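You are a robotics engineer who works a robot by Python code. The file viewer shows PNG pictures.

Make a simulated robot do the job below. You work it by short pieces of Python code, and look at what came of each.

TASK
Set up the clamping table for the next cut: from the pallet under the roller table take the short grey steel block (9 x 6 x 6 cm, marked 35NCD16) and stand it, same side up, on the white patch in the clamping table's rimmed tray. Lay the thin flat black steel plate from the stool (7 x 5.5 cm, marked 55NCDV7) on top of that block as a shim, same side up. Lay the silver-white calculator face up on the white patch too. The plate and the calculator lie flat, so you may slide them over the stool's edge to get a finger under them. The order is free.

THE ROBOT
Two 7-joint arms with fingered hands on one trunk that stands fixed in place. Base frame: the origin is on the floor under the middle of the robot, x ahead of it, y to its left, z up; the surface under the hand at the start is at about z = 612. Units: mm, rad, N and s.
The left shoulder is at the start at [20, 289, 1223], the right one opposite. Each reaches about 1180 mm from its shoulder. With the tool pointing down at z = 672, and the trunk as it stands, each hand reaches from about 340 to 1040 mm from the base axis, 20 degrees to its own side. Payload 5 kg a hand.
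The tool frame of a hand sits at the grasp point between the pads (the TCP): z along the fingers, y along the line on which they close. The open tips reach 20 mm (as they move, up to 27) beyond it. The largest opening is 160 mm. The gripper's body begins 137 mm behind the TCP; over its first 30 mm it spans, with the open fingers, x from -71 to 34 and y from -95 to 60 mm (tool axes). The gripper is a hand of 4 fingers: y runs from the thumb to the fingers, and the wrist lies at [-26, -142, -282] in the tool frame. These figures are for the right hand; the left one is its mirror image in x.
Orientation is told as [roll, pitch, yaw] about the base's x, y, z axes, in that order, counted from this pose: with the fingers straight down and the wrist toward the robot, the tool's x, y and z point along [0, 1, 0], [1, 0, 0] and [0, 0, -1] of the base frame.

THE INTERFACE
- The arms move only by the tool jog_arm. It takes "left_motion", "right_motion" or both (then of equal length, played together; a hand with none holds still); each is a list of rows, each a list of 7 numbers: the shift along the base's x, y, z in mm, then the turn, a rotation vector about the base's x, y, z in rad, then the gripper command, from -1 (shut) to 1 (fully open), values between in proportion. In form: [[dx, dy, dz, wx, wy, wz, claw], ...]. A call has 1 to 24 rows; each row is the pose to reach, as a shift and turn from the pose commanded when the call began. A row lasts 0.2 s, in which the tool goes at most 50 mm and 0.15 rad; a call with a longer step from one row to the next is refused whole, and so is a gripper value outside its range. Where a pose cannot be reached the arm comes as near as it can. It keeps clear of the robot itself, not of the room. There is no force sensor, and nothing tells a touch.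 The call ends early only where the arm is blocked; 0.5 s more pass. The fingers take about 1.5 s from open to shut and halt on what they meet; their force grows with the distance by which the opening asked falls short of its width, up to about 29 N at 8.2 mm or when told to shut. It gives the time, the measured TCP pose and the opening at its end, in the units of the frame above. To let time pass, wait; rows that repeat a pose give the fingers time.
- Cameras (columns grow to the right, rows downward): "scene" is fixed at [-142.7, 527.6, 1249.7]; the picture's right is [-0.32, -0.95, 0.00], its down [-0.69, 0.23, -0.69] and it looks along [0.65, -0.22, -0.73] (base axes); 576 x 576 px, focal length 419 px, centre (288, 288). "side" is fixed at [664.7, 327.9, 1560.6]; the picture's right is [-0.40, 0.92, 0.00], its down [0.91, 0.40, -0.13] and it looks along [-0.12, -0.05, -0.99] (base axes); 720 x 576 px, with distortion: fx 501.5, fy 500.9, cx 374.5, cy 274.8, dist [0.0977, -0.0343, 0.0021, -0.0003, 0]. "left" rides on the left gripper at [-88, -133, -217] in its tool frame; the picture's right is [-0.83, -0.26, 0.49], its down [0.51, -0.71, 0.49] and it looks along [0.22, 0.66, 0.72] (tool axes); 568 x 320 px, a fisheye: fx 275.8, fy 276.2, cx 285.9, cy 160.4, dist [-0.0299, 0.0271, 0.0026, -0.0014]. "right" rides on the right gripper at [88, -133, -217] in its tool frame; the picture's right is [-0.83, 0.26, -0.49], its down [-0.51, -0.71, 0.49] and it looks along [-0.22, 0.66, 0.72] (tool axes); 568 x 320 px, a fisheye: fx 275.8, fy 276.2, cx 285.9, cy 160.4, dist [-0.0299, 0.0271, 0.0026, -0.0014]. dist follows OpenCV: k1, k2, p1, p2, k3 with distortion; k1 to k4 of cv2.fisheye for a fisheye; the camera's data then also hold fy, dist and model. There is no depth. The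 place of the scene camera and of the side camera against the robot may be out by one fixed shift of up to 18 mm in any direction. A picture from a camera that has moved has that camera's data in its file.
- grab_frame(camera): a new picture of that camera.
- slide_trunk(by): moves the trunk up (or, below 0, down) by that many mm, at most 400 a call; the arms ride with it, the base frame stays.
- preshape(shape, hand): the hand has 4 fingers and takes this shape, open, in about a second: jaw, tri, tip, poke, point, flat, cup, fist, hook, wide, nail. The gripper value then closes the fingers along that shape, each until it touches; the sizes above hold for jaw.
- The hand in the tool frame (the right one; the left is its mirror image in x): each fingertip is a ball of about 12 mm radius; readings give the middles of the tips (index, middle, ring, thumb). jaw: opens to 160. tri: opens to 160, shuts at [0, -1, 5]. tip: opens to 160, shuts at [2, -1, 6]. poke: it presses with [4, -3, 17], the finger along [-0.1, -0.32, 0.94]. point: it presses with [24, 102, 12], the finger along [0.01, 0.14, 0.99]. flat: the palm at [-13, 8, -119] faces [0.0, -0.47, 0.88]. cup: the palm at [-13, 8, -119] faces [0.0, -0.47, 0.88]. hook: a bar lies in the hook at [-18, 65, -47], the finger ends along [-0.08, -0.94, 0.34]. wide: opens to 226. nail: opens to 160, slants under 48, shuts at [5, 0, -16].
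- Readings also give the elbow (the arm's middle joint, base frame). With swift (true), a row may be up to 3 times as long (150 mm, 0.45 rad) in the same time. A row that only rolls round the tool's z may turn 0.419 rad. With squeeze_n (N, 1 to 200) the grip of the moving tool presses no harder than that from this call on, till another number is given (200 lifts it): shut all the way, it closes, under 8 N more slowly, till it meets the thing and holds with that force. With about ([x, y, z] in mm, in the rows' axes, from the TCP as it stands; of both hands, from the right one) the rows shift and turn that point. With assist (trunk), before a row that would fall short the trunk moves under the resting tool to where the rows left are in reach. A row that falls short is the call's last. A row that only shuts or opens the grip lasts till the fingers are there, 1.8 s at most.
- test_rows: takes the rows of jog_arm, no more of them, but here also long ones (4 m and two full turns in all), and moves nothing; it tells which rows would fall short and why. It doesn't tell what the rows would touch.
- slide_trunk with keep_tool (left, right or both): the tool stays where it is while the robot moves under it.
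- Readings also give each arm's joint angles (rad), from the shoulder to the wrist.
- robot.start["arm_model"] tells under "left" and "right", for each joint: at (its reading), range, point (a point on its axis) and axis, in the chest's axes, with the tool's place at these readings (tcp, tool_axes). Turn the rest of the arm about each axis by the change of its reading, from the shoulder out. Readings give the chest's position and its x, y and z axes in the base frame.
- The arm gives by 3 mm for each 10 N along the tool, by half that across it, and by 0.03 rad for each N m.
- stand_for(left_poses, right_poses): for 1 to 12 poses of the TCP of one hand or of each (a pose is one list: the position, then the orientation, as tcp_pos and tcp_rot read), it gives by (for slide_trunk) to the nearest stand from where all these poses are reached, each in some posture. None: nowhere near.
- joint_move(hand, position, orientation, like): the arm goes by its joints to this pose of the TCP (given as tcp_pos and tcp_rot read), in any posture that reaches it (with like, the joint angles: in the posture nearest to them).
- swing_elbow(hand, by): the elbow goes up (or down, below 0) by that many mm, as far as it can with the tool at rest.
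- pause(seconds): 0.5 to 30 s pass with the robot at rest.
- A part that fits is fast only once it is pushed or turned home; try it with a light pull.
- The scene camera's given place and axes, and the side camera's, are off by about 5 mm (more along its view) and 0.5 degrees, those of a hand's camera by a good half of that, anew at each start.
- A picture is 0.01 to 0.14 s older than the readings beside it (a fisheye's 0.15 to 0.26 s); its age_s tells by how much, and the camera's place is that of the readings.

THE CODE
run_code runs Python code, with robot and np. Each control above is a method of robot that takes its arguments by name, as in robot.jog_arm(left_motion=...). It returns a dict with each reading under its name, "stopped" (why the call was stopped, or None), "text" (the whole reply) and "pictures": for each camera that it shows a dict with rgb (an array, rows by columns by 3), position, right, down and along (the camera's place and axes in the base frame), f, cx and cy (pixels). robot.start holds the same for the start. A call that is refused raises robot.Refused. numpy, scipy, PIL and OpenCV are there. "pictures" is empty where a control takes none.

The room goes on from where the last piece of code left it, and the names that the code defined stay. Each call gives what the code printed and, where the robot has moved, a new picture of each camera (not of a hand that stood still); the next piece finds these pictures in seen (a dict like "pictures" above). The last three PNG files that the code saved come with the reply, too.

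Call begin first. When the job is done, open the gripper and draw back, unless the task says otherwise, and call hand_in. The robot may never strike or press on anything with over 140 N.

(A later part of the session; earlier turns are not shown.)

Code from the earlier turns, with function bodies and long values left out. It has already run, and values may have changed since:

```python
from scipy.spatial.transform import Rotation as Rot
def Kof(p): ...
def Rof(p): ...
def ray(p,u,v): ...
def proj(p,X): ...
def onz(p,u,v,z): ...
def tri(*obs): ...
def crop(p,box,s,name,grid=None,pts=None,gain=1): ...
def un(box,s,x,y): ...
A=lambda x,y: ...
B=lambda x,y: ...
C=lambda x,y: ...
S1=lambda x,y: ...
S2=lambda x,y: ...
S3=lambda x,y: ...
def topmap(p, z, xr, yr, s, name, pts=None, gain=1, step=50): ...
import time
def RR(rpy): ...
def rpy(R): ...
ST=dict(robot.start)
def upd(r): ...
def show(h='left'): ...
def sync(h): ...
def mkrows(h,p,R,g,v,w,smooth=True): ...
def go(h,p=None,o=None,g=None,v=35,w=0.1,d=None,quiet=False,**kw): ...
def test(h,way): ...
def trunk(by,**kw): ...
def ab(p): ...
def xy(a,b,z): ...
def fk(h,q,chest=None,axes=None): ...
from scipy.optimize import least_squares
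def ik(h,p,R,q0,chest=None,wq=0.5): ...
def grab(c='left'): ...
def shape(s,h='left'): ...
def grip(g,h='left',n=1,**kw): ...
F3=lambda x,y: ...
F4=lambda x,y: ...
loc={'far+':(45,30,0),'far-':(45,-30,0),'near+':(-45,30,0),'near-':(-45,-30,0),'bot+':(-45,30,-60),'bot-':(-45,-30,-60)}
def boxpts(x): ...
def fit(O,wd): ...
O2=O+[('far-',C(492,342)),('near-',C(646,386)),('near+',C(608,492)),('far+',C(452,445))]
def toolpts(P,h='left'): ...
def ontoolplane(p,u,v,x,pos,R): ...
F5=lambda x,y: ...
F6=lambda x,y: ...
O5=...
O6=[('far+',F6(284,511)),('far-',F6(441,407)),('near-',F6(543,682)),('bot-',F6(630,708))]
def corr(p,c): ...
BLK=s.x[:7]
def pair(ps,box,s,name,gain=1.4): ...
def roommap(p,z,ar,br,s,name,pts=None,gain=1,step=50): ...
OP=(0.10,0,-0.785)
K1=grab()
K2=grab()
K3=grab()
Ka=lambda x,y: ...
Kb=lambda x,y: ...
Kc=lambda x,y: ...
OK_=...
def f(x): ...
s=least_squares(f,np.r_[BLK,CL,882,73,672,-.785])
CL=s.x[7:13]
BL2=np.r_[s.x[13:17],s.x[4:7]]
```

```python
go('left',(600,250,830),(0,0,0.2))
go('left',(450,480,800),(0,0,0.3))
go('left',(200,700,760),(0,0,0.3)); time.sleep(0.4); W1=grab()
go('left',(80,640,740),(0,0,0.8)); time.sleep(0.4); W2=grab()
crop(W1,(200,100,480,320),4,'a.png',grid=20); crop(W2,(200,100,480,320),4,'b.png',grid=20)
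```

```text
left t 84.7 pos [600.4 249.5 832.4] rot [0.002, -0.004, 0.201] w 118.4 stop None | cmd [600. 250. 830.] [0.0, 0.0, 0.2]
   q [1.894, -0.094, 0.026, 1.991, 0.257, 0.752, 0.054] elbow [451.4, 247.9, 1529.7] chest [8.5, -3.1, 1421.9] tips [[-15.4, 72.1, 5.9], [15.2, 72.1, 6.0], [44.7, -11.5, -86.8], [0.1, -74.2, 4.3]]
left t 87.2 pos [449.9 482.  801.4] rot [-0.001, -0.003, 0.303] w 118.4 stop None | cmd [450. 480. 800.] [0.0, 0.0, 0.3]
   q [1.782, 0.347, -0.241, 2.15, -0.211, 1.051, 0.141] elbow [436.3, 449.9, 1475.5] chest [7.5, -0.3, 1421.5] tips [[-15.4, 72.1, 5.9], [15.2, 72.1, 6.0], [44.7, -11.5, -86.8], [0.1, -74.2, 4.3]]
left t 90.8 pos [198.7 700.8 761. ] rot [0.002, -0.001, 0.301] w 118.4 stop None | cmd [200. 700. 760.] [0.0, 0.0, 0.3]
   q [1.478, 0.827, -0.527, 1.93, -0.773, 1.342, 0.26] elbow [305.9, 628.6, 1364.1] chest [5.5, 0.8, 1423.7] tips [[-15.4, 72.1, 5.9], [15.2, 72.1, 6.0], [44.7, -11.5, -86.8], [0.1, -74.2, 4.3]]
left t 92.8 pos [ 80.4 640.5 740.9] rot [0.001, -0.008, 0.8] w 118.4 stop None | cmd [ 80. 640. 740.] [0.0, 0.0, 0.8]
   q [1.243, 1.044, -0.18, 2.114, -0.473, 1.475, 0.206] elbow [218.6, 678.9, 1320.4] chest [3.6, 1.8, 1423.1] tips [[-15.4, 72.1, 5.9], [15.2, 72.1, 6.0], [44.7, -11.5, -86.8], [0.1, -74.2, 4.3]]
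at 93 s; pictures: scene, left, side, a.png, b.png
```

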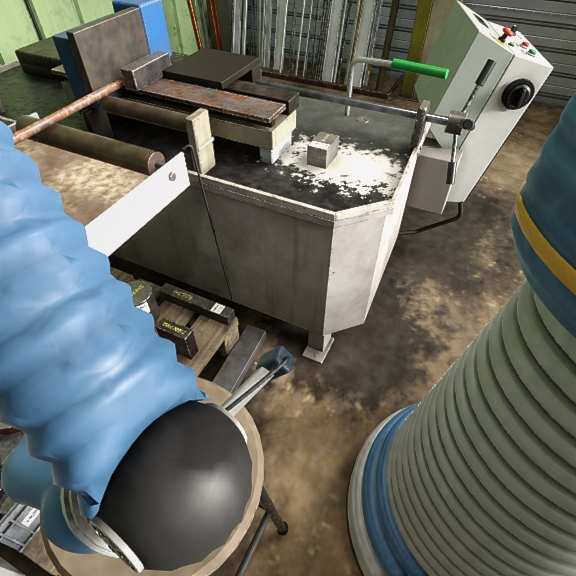

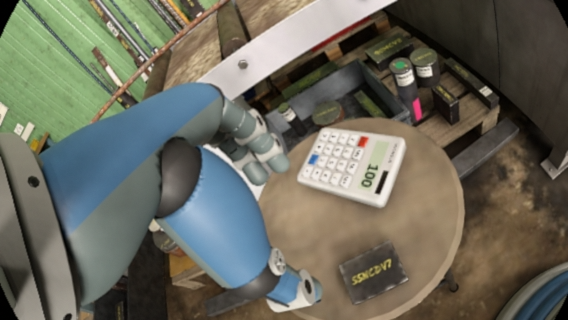

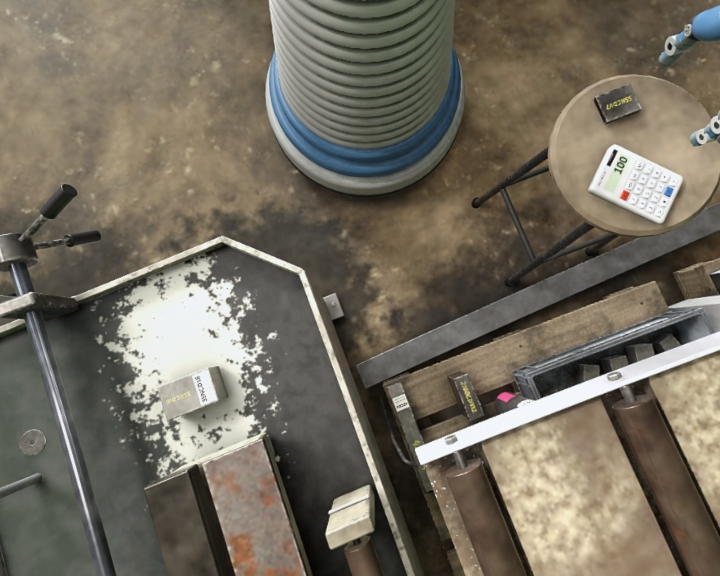

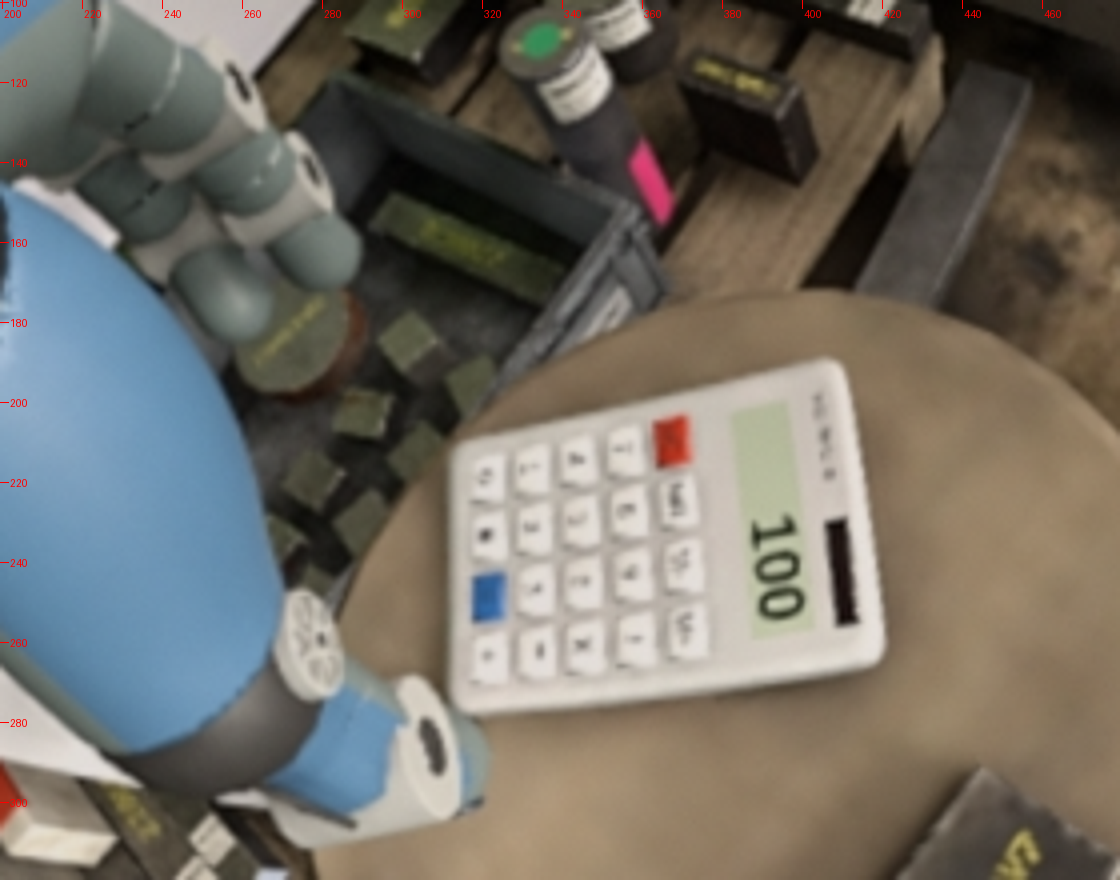

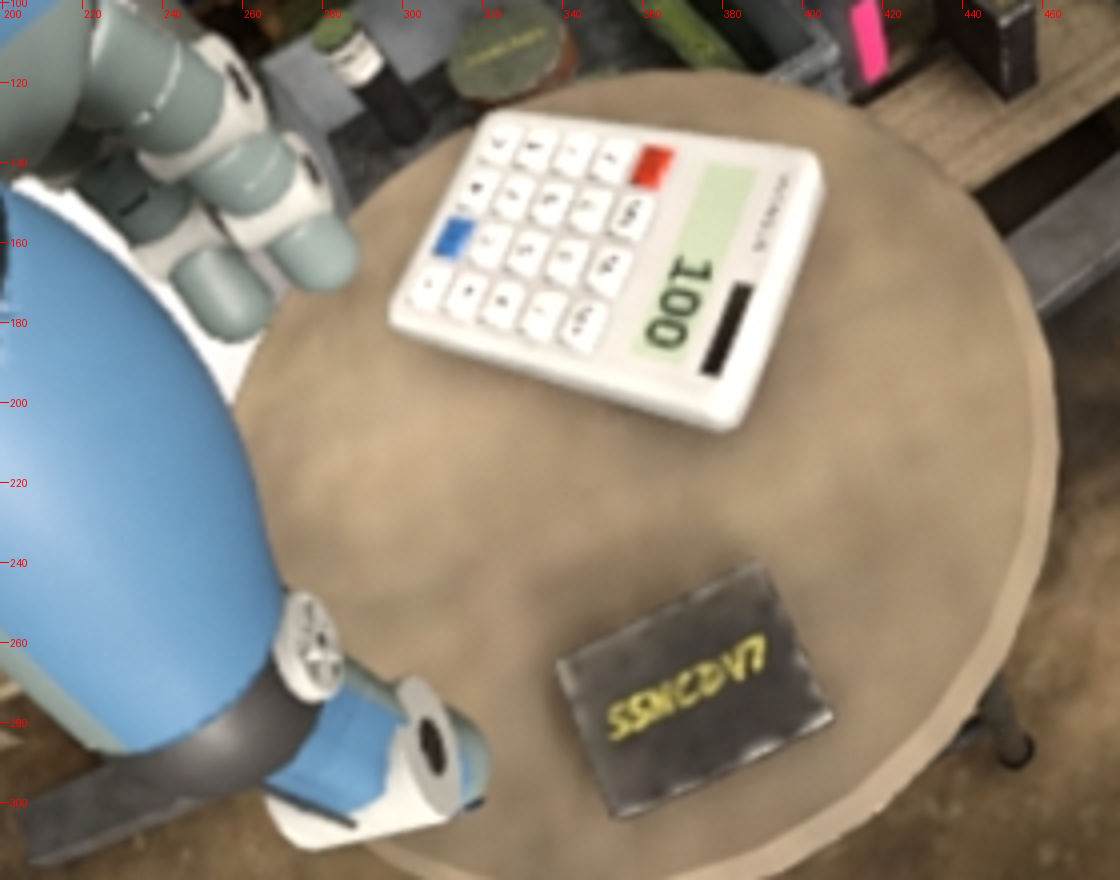

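```python
test('left',[((110,560,700),(0,0,1.7)),((20,570,700),(0,0,0.5))])
go('left',(120,560,700),(0,0,1.7)); time.sleep(0.4); W3=grab()
go('left',(25,565,700),(0,0,0.6)); time.sleep(0.4); W4=grab()
BX={}
for nm,K in zip('abc',(W2,W3,W4)):
    u,v=proj(K,[77,572,635])[0]; u=int(u);v=int(min(v,270)); BX[nm]=(u-50,v-50); print(nm,BX[nm]); crop(K,(u-50,v-50,u+50,v+50),9,nm+'.png',grid=20,gain=1.5)
```

```text
every row is in reach
left fingertips at the last pose, as now bent (base frame): [[90.0, 592.0, 696.0], [76.0, 618.0, 696.0], [-12.0, 604.0, 788.0], [-45.0, 535.0, 697.0]]
left t 96.0 pos [120.  558.4 702.9] rot [0.0, -0.002, 1.703] w 118.4 stop None | cmd [120. 560. 700.] [0.0, 0.0, 1.7]
   q [1.145, 1.023, 0.414, 2.168, 0.405, 1.388, 0.426] elbow [231.0, 665.4, 1293.9] chest [5.4, -0.1, 1422.6] tips [[-15.4, 72.1, 5.9], [15.2, 72.1, 6.0], [44.7, -11.5, -86.8], [0.1, -74.2, 4.3]]
left t 99.1 pos [ 24.8 565.2 701.9] rot [0.001, 0.0, 0.604] w 118.4 stop None | cmd [ 25. 565. 700.] [0.0, 0.0, 0.6]
   q [0.855, 0.799, -0.037, 2.049, -0.435, 1.742, 0.23] elbow [232.7, 611.6, 1193.3] chest [4.2, -0.0, 1422.6] tips [[-15.4, 72.1, 5.9], [15.2, 72.1, 6.0], [44.7, -11.5, -86.8], [0.1, -74.2, 4.3]]
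a (320, 214)
b (228, 187)
c (267, 146)
at 99 s; pictures: scene, left, side, a.png, b.png, c.png
```

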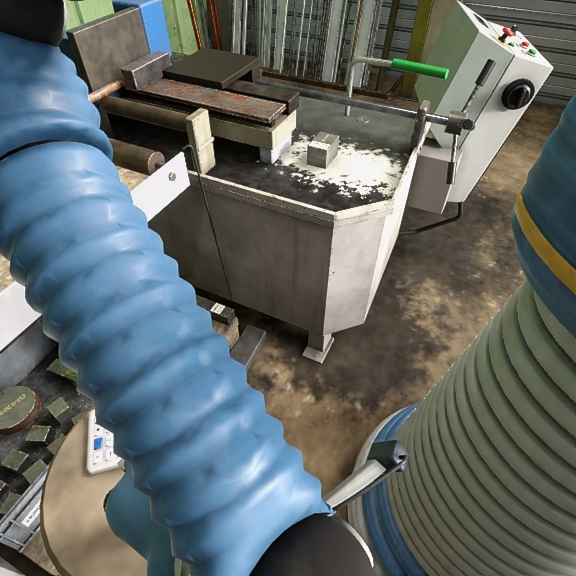

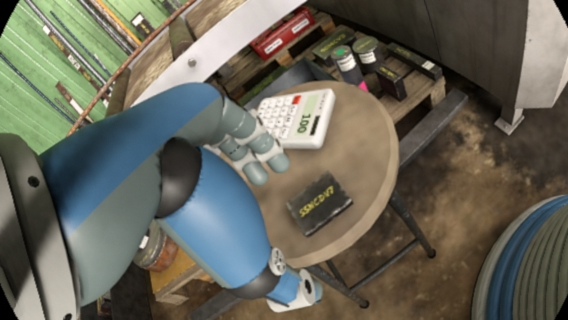

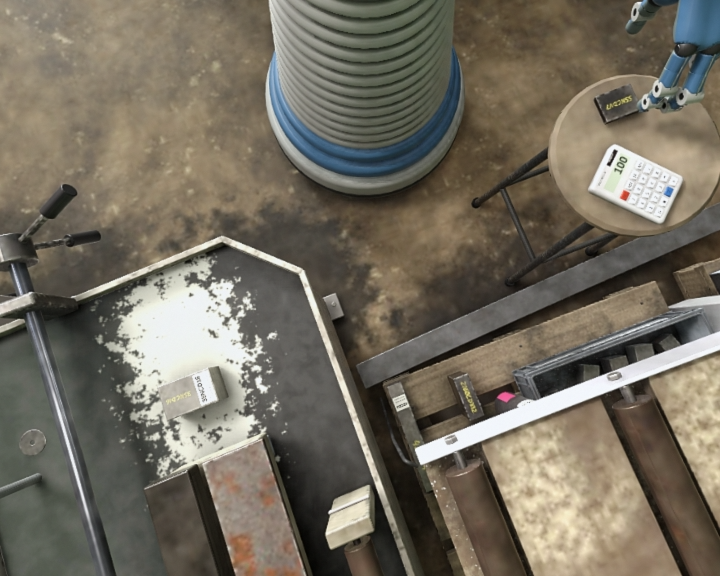

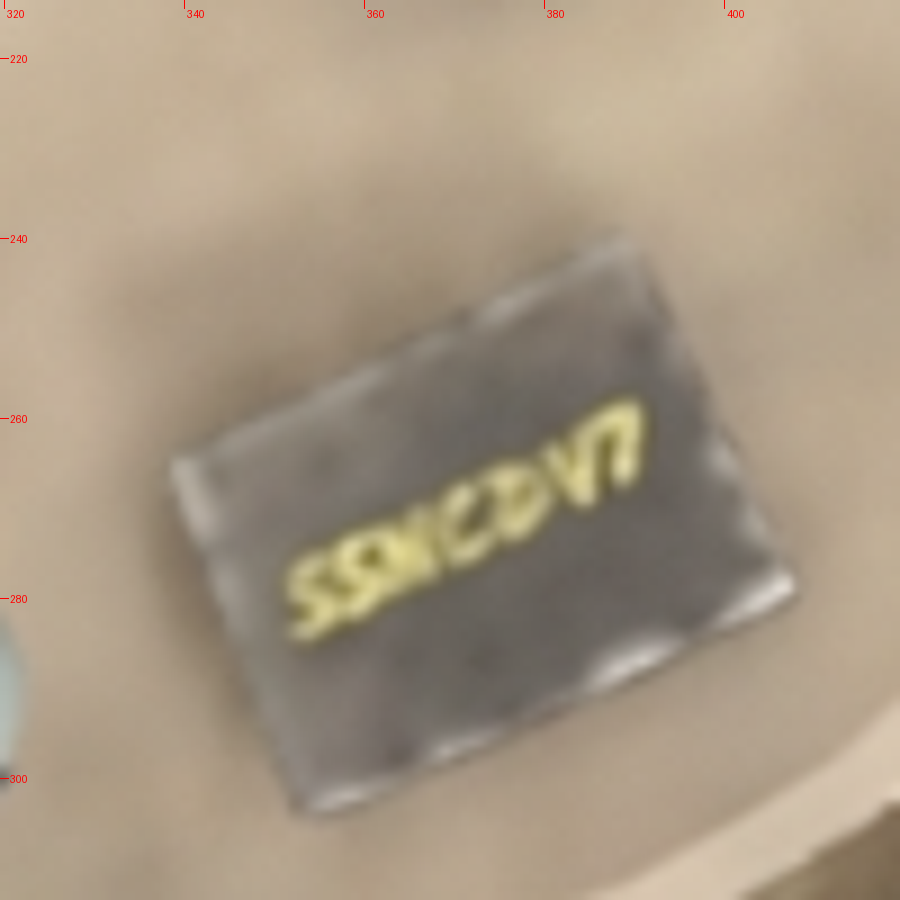

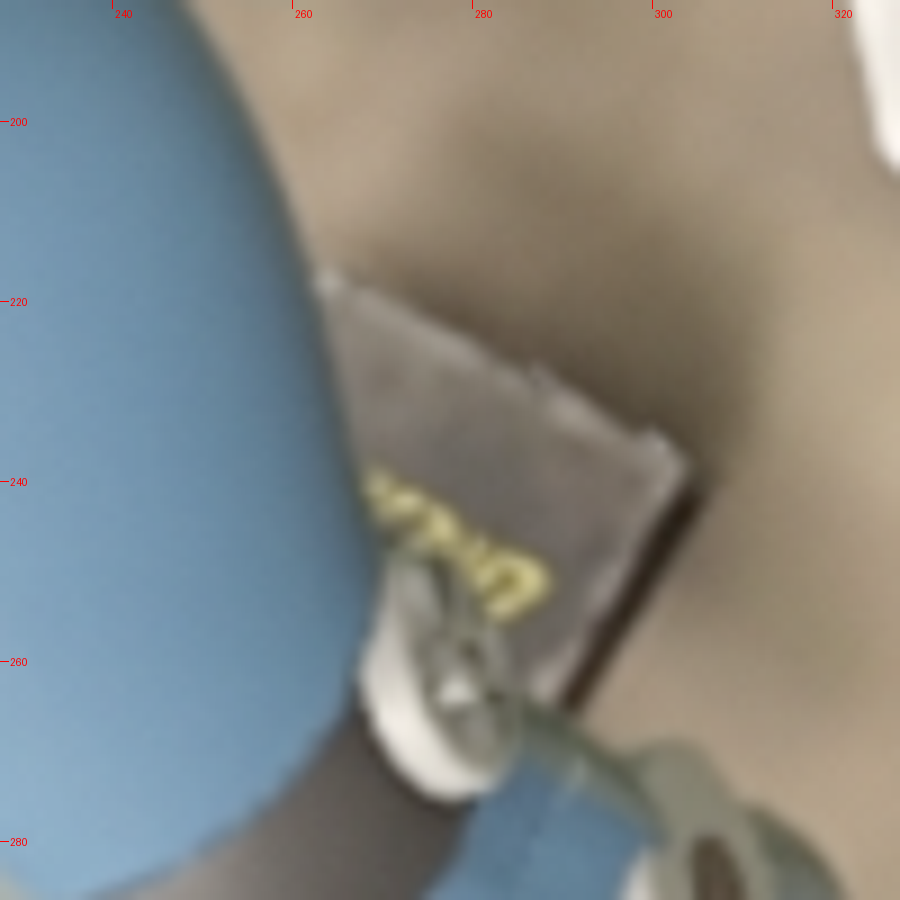

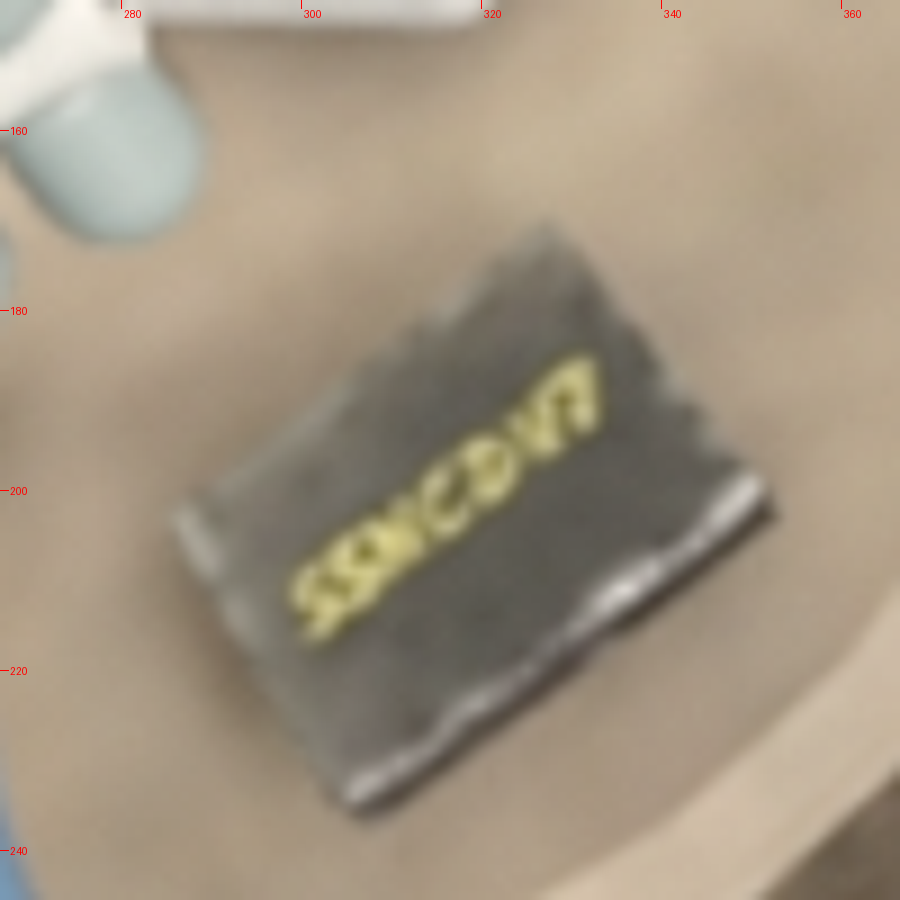

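```python
Wa=lambda x,y:(corr(W2,CL),*un(BX['a'],9,x,y)); Wb=lambda x,y:(corr(W3,CL),*un(BX['b'],9,x,y)); Wc=lambda x,y:(corr(W4,CL),*un(BX['c'],9,x,y))
OPl=[((1,1,0),Wa(168,460)),((1,-1,0),Wa(632,228)),((-1,-1,0),Wa(797,585)),((-1,1,0),Wa(305,822)),
((1,1,0),Wb(322,262)),((1,-1,0),Wb(697,462)),((1,-1,1),Wb(708,500)),
((1,1,0),Wc(168,513)),((1,-1,0),Wc(549,222)),((-1,-1,0),Wc(767,484)),((-1,1,0),Wc(342,808)),((-1,-1,1),Wc(781,518)),((-1,1,1),Wc(368,828))]
def bp(x,k): return x[:3]+Rot.from_euler('z',x[3]).apply([k[0]*x[4]/2,k[1]*x[5]/2,-k[2]*x[6]])
def fitbox(Ob,x0):
    s=least_squares(lambda x:np.concatenate([proj(p,bp(x,k))[0]-[u,v] for k,(p,u,v) in Ob]),x0); print(s.x,round(s.x[3],3),np.abs(s.fun).max()); return s.x
PL=fitbox(OPl,[77,572,636,.8,55,70,8])
G1=lambda x,y:(corr(W1,CL),*un((200,100),4,x,y)); G2=lambda x,y:(corr(W2,CL),*un((200,100),4,x,y))
for nm,a,b in [('red',(671,441),(652,168)),('blue',(488,596),(452,237)),('dot',(485,536),(476,189)),('solar',(842,572),(727,329))]:
    print(nm,tri(G1(*a),G2(*b)))
for nm,K in zip('abc',(W1,W2,W3)):
    topmap(corr(K,CL),640,(0,320),(480,800),3,nm+'.png',step=20)
```

```text
[ 66.2 565.9 637.2   0.8  52.1  70.   10.4] 0.772 3.8979382853142965
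red (array([238.3, 643.2, 635.3]), array([2.5, 2.5]))
blue (array([196.5, 713.4, 633.8]), array([2.6, 2.6]))
dot (array([219.7, 714.3, 631.6]), array([2.3, 2.3]))
solar (array([179.7, 593.4, 641. ]), array([2.2, 2.2]))
at 99 s; pictures: a.png, b.png, c.png
```

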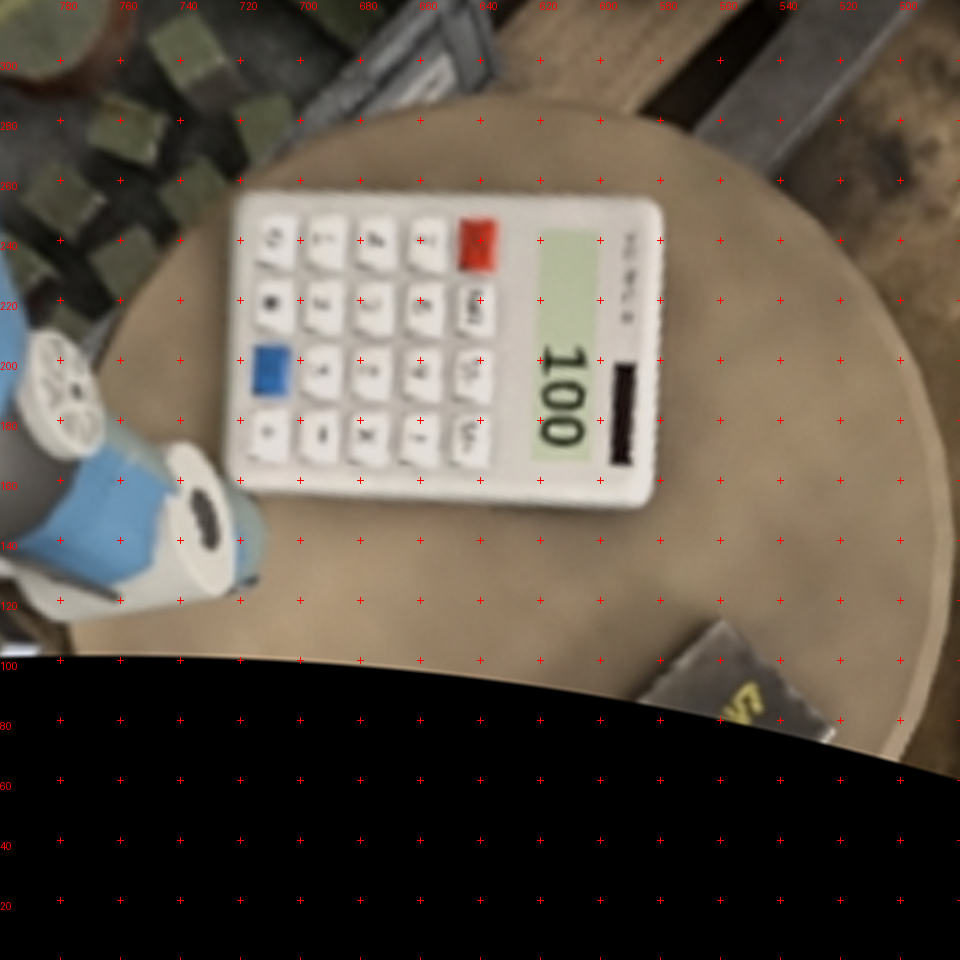

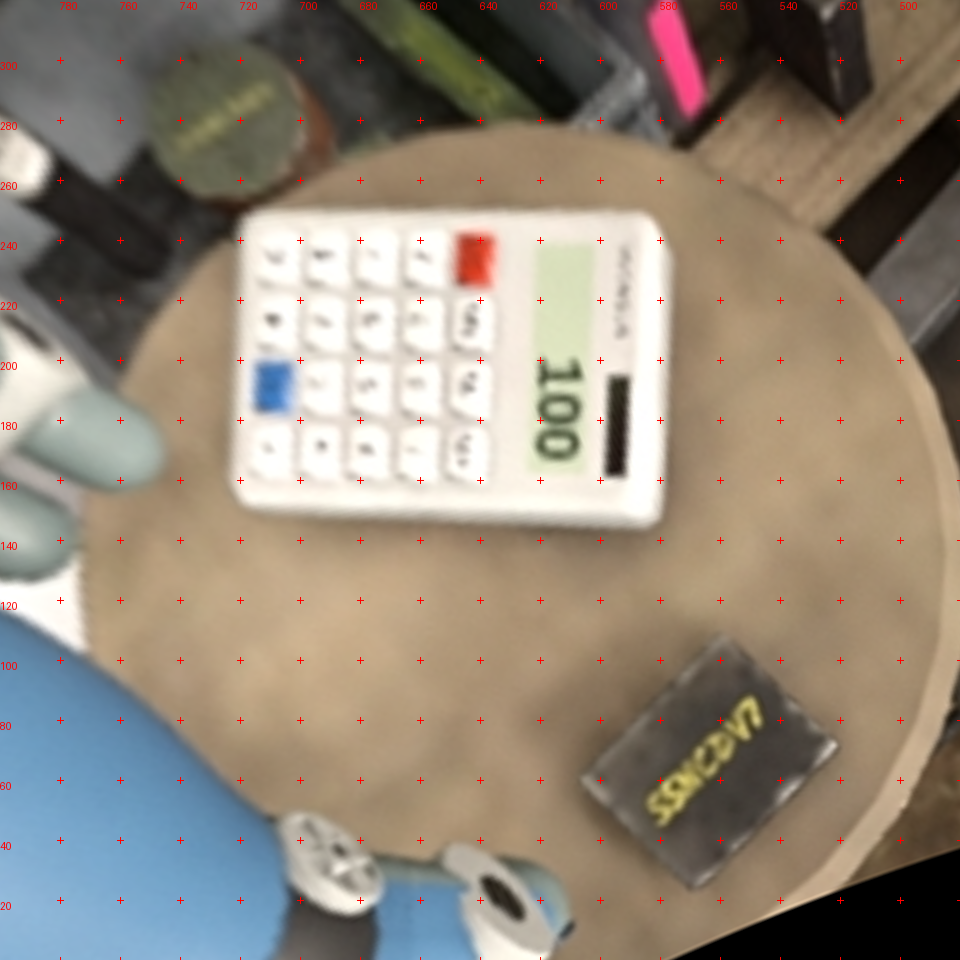

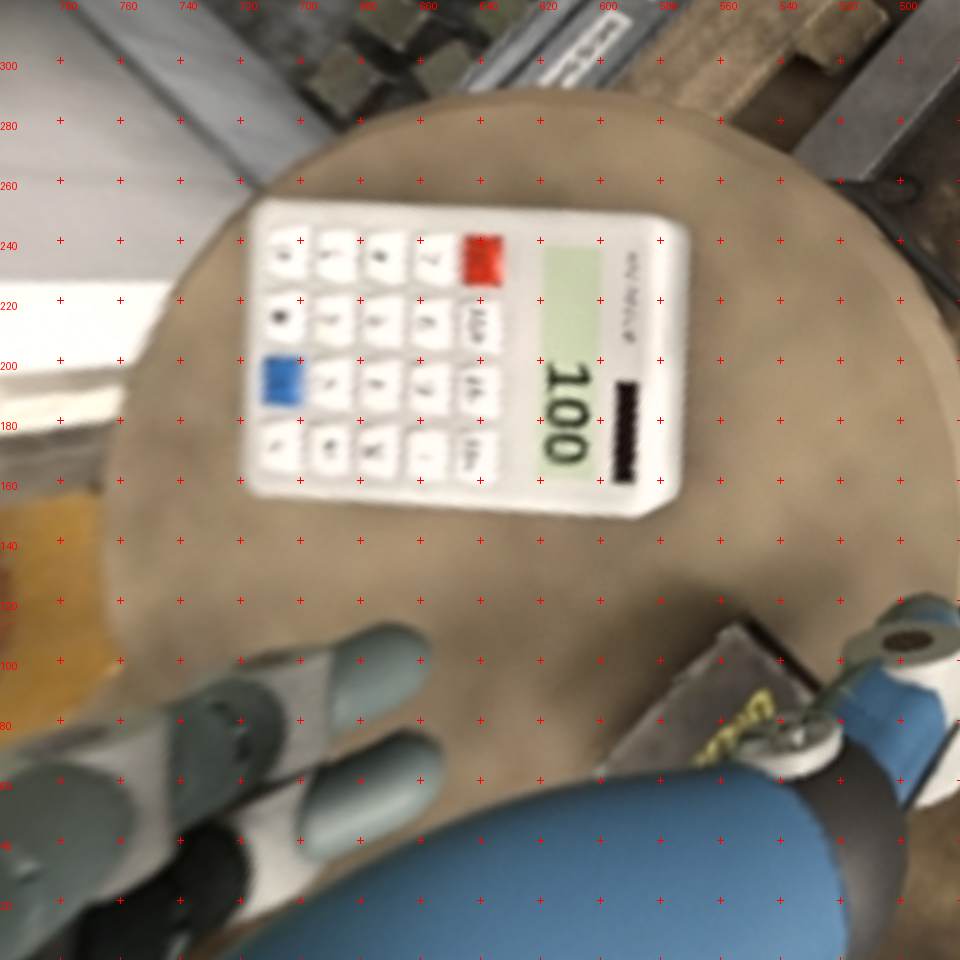

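```python
OS=(0,0,-0.795)
test('left',[((67,566,700),OS),((67,566,645),OS)])
go('left',(67,566,700),OS,g=0.15)
go('left',(67,566,668),OS,v=10); time.sleep(0.4); W5=grab()
ppts=[bp(PL,(i,j,0)) for i in(1,-1) for j in (1,-1)]
crop(corr(W5,CL),(220,130,360,310),5,'a.png',grid=20,gain=1.4,pts=np.r_[ppts,toolpts(ST['left_fingertips'])])
crop(grab('side'),(570,40,690,160),7,'b.png',grid=20)
```

```text
every row is in reach
left fingertips at the last pose, as now bent (base frame): [[107.0, 504.0, 641.0], [128.0, 525.0, 641.0], [91.0, 606.0, 733.0], [15.0, 619.0, 642.0]]
left t 103.1 pos [ 67.1 566.4 701.2] rot [0.002, -0.002, -0.796] w 90.3 stop None | cmd [ 67. 566. 700.] [0.0, 0.0, -0.795]
   q [0.958, 0.534, -0.543, 1.787, -1.093, 1.728, -0.389] elbow [310.7, 531.7, 1182.8] chest [4.9, 0.5, 1422.1] tips [[-15.0, 58.0, 5.7], [14.9, 58.1, 7.0], [44.7, -11.5, -86.8], [0.0, -60.4, 4.4]]
left t 104.7 pos [ 67.6 566.4 668.6] rot [-0.002, -0.003, -0.795] w 90.3 stop None | cmd [ 67. 566. 668.] [0.0, 0.0, -0.795]
   q [0.909, 0.534, -0.49, 1.705, -1.068, 1.688, -0.358] elbow [297.1, 530.7, 1167.3] chest [4.7, 0.6, 1422.1] tips [[-15.0, 58.0, 5.7], [14.9, 58.1, 7.0], [44.7, -11.5, -86.8], [0.0, -60.4, 4.4]]
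at 105 s; pictures: scene, left, side, a.png, b.png
```

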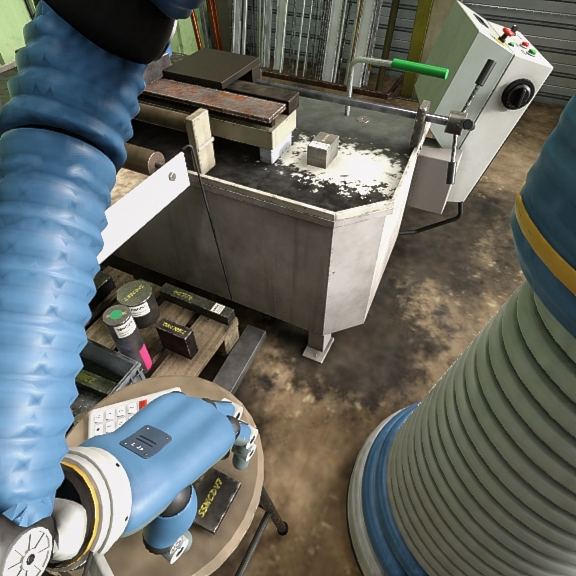

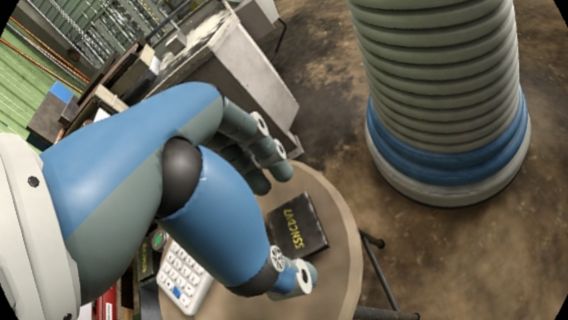

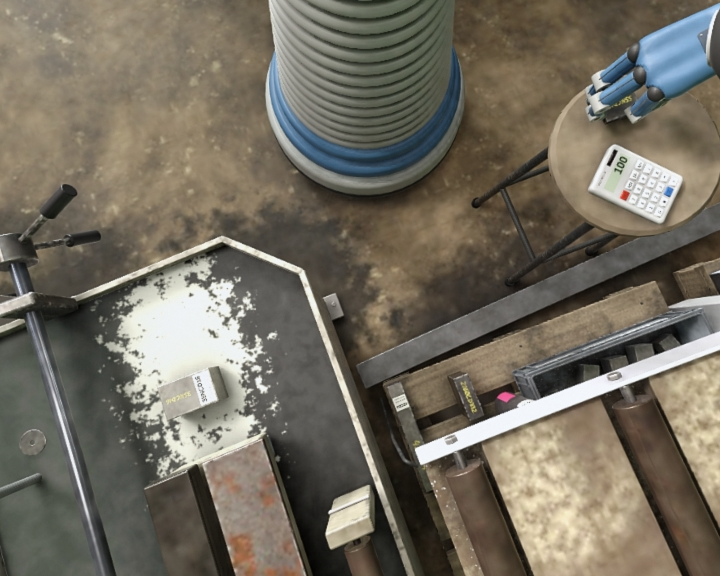

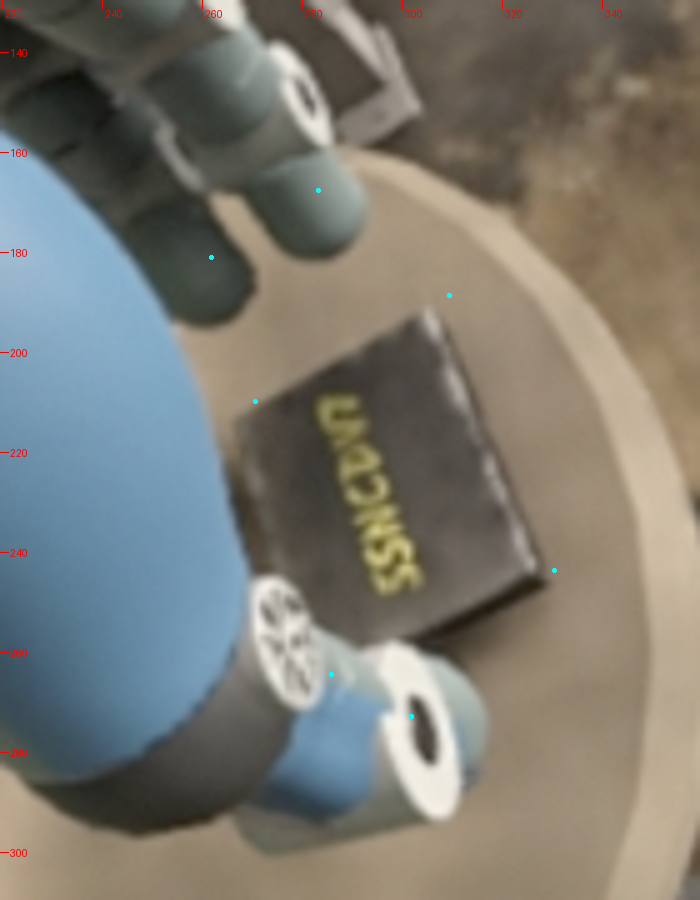

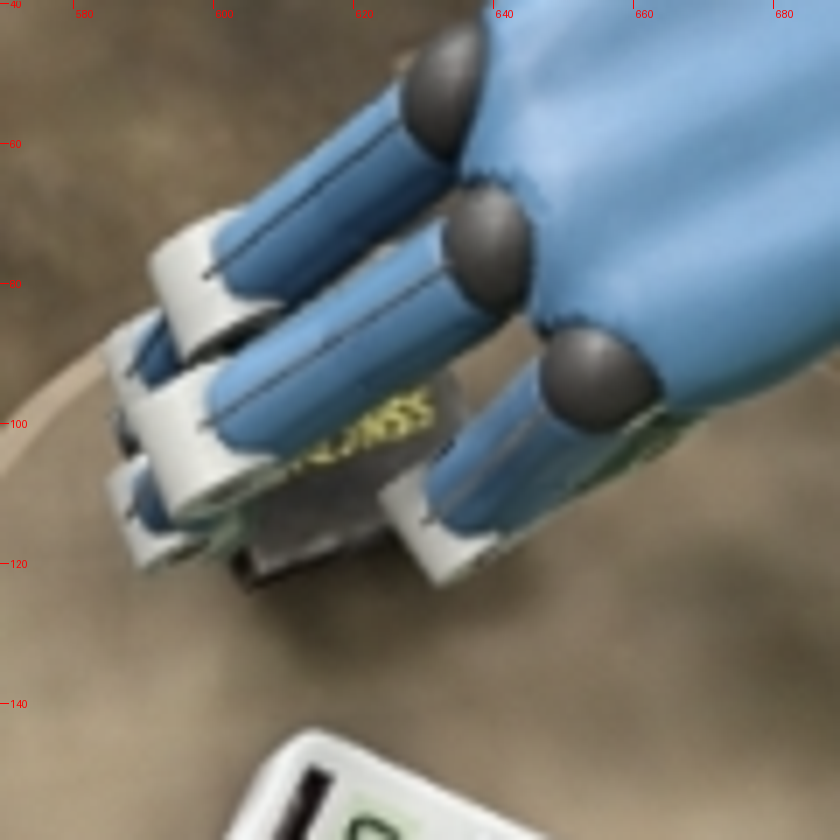

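```python
raw={'a':W2,'b':W3,'c':W4}
OPr=[((1,1,0),'a',168,460),((1,-1,0),'a',632,228),((-1,-1,0),'a',797,585),((-1,1,0),'a',305,822),
((1,1,0),'b',322,262),((1,-1,0),'b',697,462),((1,-1,1),'b',708,500),
((1,1,0),'c',168,513),((1,-1,0),'c',549,222),((-1,-1,0),'c',767,484),((-1,1,0),'c',342,808),((-1,-1,1),'c',781,518),((-1,1,1),'c',368,828)]
OPr=[(k,(raw[n],*un(BX[n],9,x,y))) for k,n,x,y in OPr]
H5=lambda x,y:(W5,*un((220,130),5,x,y))
OPr+=[((1,-1,0),H5(236,416)),((-1,-1,0),H5(431,304)),((-1,1,0),H5(540,572)),((-1,1,1),H5(553,586))]
tipsW5=toolpts(ST['left_fingertips'])
T3=lambda x,y:xy(0,0,0)
keys={'red':[(W1,*un((200,100),4,671,441)),(W2,*un((200,100),4,652,168))],'blue':[(W1,*un((200,100),4,488,596)),(W2,*un((200,100),4,452,237))],'solar':[(W1,*un((200,100),4,842,572)),(W2,*un((200,100),4,727,329))]}
for k,(u,v) in {'red':(482,261),'blue':(282,381),'solar':(625,432)}.items():
    keys[k].append((W3,*proj(corr(W3,CL),[320-v/3,800-u/3,640])[0]))
views=[]
for k,(p,u,v) in O2+O5+O6+OK_+OPr+[(0,o) for k in keys for o in keys[k]]:
    if not any(p is q for q in views): views.append(p)
def vi(p): return [i for i,q in enumerate(views) if q is p][0]
def f(x):
    c=x[7:13]; nz=x[33:].reshape(-1,3)
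    cam=[corr(q,c+np.r_[nz[i],0,0,0]) for i,q in enumerate(views)]
    r=[]; P=boxpts(x[:7]); P2=boxpts(np.r_[x[13:17],x[4:7]])
    for k,(p,u,v) in O2+O5+O6: r+=list(proj(cam[vi(p)],P[k])[0]-[u,v])
    for k,(p,u,v) in OK_: r+=list(proj(cam[vi(p)],P2[k])[0]-[u,v])
    for k,(p,u,v) in OPr: r+=list(proj(cam[vi(p)],bp(x[17:24],k))[0]-[u,v])
    for i,k in enumerate(keys):
        for p,u,v in keys[k]: r+=list(proj(cam[vi(p)],x[24+3*i:27+3*i])[0]-[u,v])
    r+=list(0.7*(proj(corr(W5,c),tipsW5[:2])-[[281.9,170.7],[260.5,184.5]]).ravel())
    return np.r_[np.array(r)/0.7,0.1*(x[4:7]-[90,60,60]),x[7:10]/0.006,x[10:13]/3,(x[15]-x[6]-612)/2,nz.ravel()/0.003]
x0=np.r_[BLK,CL,BL2[:4],PL,238,643,640,196,713,640,180,593,641,np.zeros(3*len(views))]
s=least_squares(f,x0,x_scale='jac'); x=s.x
print('blk',x[4:7],'cam',x[7:10]*1000,x[10:13],np.abs(s.fun).max(),'blk2',ab(x[13:16]),x[16]); print('plate',x[17:24],x[20]); print(x[24:33].reshape(3,3))
CL=x[7:13]; BL2=np.r_[x[13:17],x[4:7]]; PL=x[17:24]; KEYS=x[24:33].reshape(3,3)
ppts=[bp(PL,(i,j,0)) for i in(1,-1) for j in (1,-1)]
crop(corr(W5,CL),(220,130,360,310),5,'a.png',grid=20,gain=1.4,pts=np.r_[ppts,toolpts(ST['left_fingertips'])])
```

```text
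blk [88.1 58.2 57.7] cam [-1.1  4.6  7.2] [ 0.5 -1.2 -0.8] 2.2496545413538427 blk2 [ 674.5 -572.4  669.9] -0.7925575819386242
plate [ 69.7 565.4 638.    0.8  54.1  69.5   9.6] 0.775129821392869
[[237.  639.2 643.2]
 [197.9 709.5 640.2]
 [180.1 591.6 645.7]]
at 105 s; pictures: a.png
```

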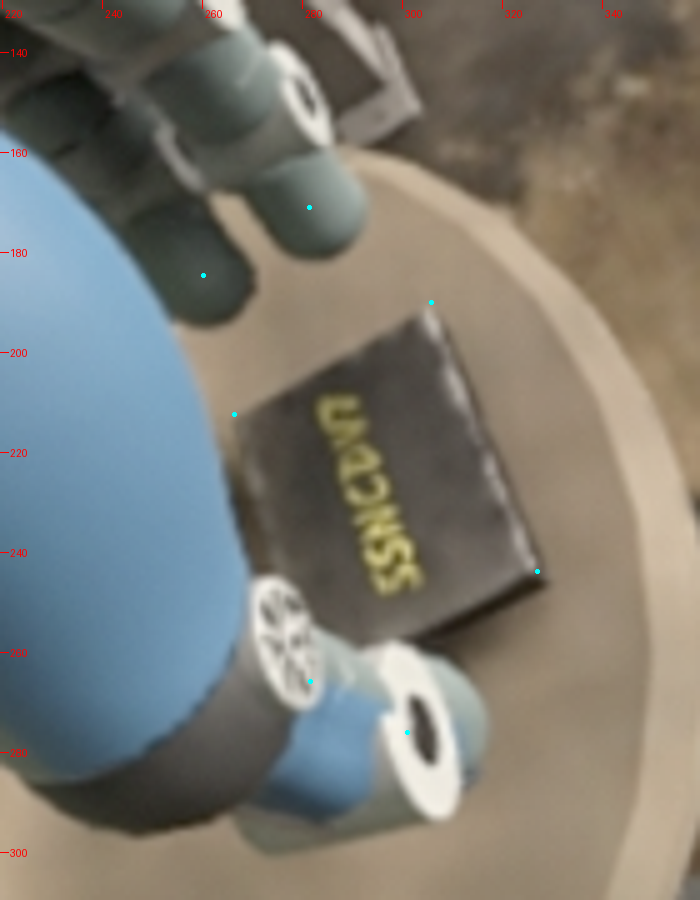

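```python
go('left',(68.5,565.5,655),OS,v=5)
for z in (651,649,647,645,643,641):
    go('left',(68.5,565.5,z),OS,v=4,quiet=True)
    print(z,ST['left_tcp_pos'],ST['left_tcp_rot'],ST['left_grip_width'],ST['left_fingertips'])
    if ST['left_tcp_pos'][2]-z>2.0 or max(ST['left_fingertips'][0][2],ST['left_fingertips'][1][2])<4.5: break
time.sleep(0.3); W6=grab()
crop(corr(W6,CL),(220,130,360,310),5,'a.png',grid=20,gain=1.4,pts=np.r_[ppts,toolpts(ST['left_fingertips'])])
crop(grab('scene'),(140,410,290,570),6,'b.png',grid=20,gain=1.3)
```

```text
left t 106.3 pos [ 68.  565.9 656.3] rot [0.0, -0.003, -0.795] w 90.3 stop None | cmd [ 68.5 565.5 655. ] [0.0, 0.0, -0.795]
   q [0.892, 0.531, -0.469, 1.674, -1.054, 1.669, -0.347] elbow [296.2, 528.8, 1157.8] chest [4.8, 0.5, 1422.1] tips [[-15.0, 58.0, 5.7], [14.9, 58.1, 7.0], [44.7, -11.5, -86.8], [0.0, -60.4, 4.4]]
651 [67.8, 566.3, 653.1] [-0.002, -0.003, -0.793] 90.3 [[-15.0, 58.0, 5.7], [14.9, 58.1, 7.0], [44.7, -11.5, -86.8], [0.0, -60.4, 4.4]]
at 107 s; pictures: scene, left, side, a.png, b.png
```

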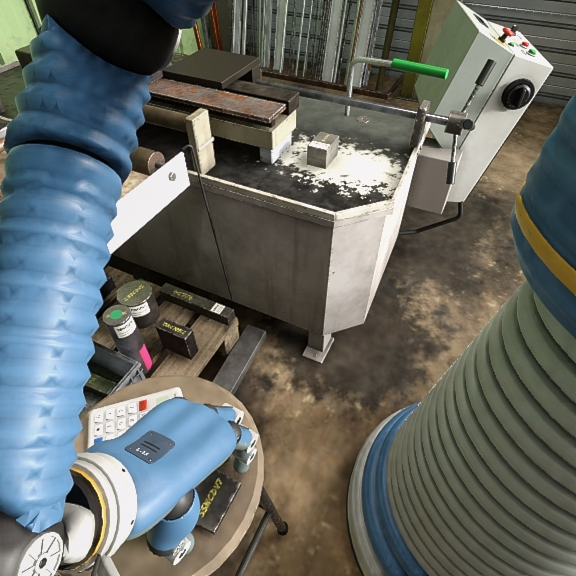

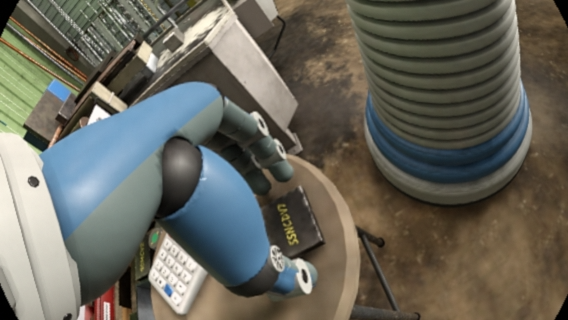

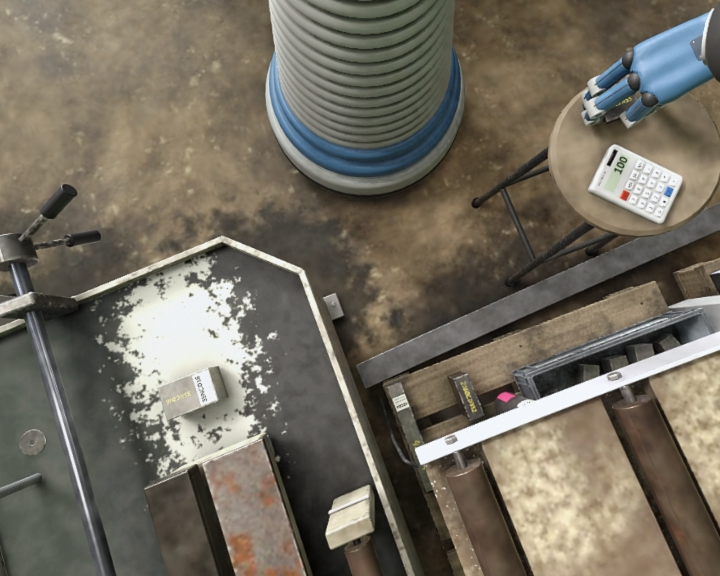

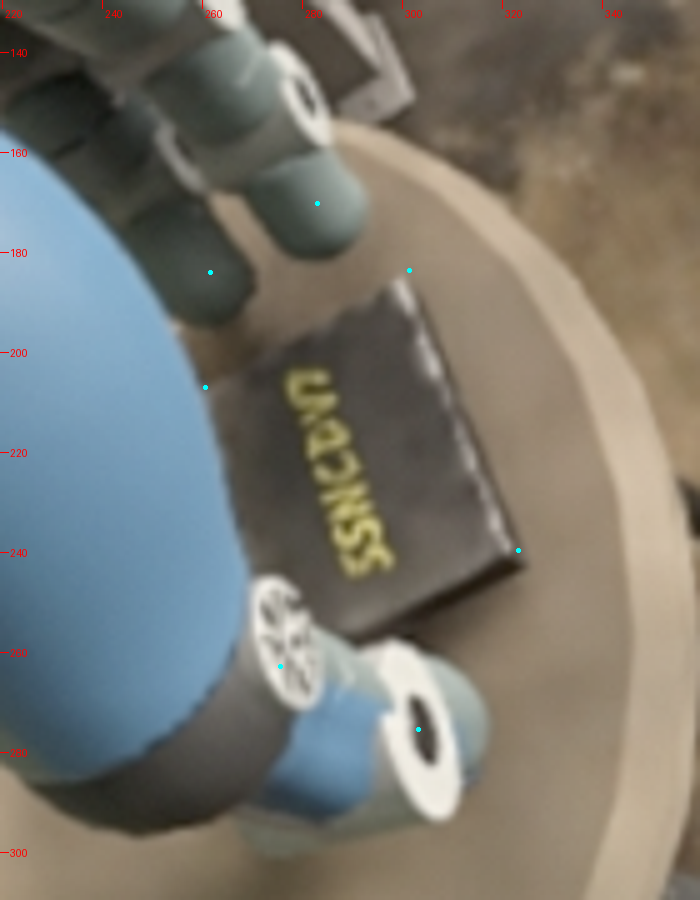

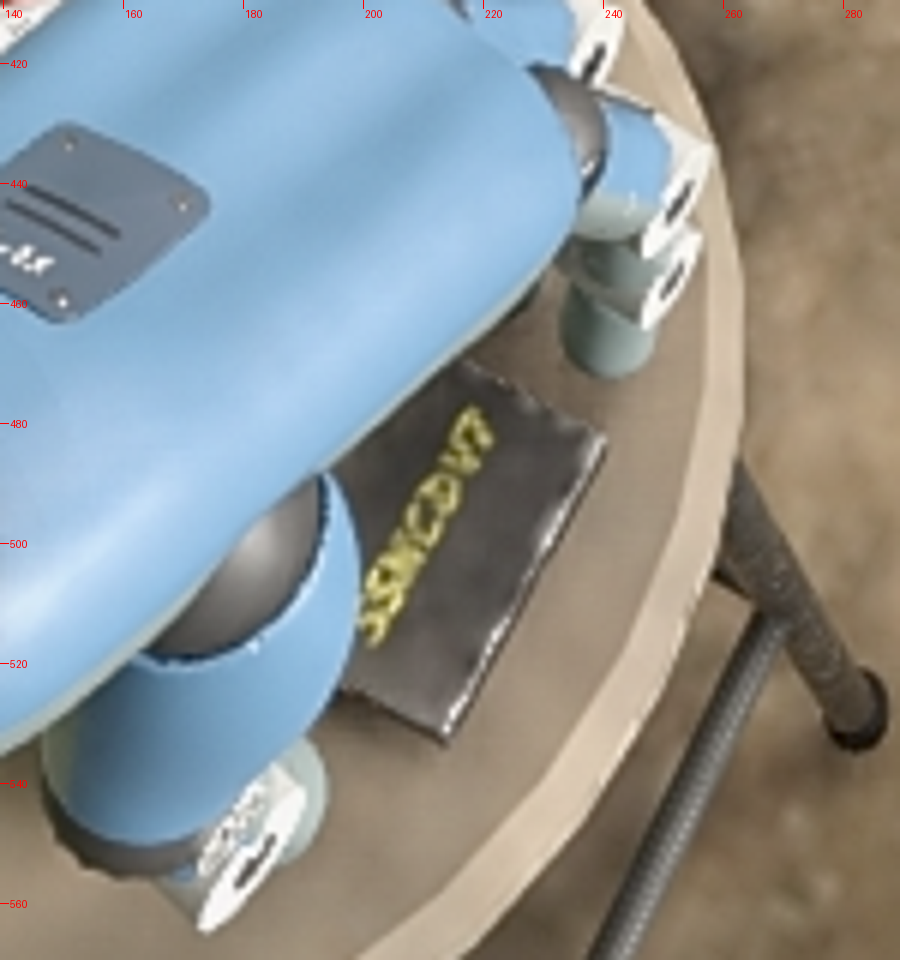

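```python
for z in (649,647,645,643,641):
    go('left',(68.5,565.5,z),OS,v=4,quiet=True)
    print(z,ST['left_tcp_pos'],ST['left_tcp_rot'],ST['left_grip_width'],ST['left_fingertips'],fk('left',ST['left_joint angles'])[0])
    if ST['left_tcp_pos'][2]-z>3.2 or max(ST['left_fingertips'][0][2],ST['left_fingertips'][1][2])<4.5: break
```

```text
649 [68.8, 566.5, 651.8] [0.0, -0.003, -0.793] 90.3 [[-15.0, 58.0, 5.7], [14.9, 58.1, 7.0], [44.7, -11.5, -86.8], [0.0, -60.4, 4.4]] [ 64.9 566.  653.9]
647 [68.7, 566.4, 648.4] [-0.001, -0.004, -0.794] 90.3 [[-15.0, 58.0, 5.7], [14.9, 58.1, 7.0], [44.7, -11.5, -86.8], [0.0, -60.4, 4.4]] [ 63.7 564.7 652.4]
645 [68.4, 566.1, 647.7] [-0.001, -0.001, -0.791] 90.8 [[-15.0, 58.0, 5.7], [15.5, 58.4, 6.1], [44.7, -11.5, -86.8], [0.2, -59.3, 3.6]] [ 65.2 564.8 651.2]
643 [68.8, 565.8, 648.0] [-0.003, 0.001, -0.791] 92.4 [[-15.0, 58.0, 5.7], [14.5, 57.0, 6.2], [44.7, -11.5, -86.8], [0.2, -59.2, 4.5]] [ 66.3 564.2 651.4]
at 110 s; pictures: scene, left, side
```

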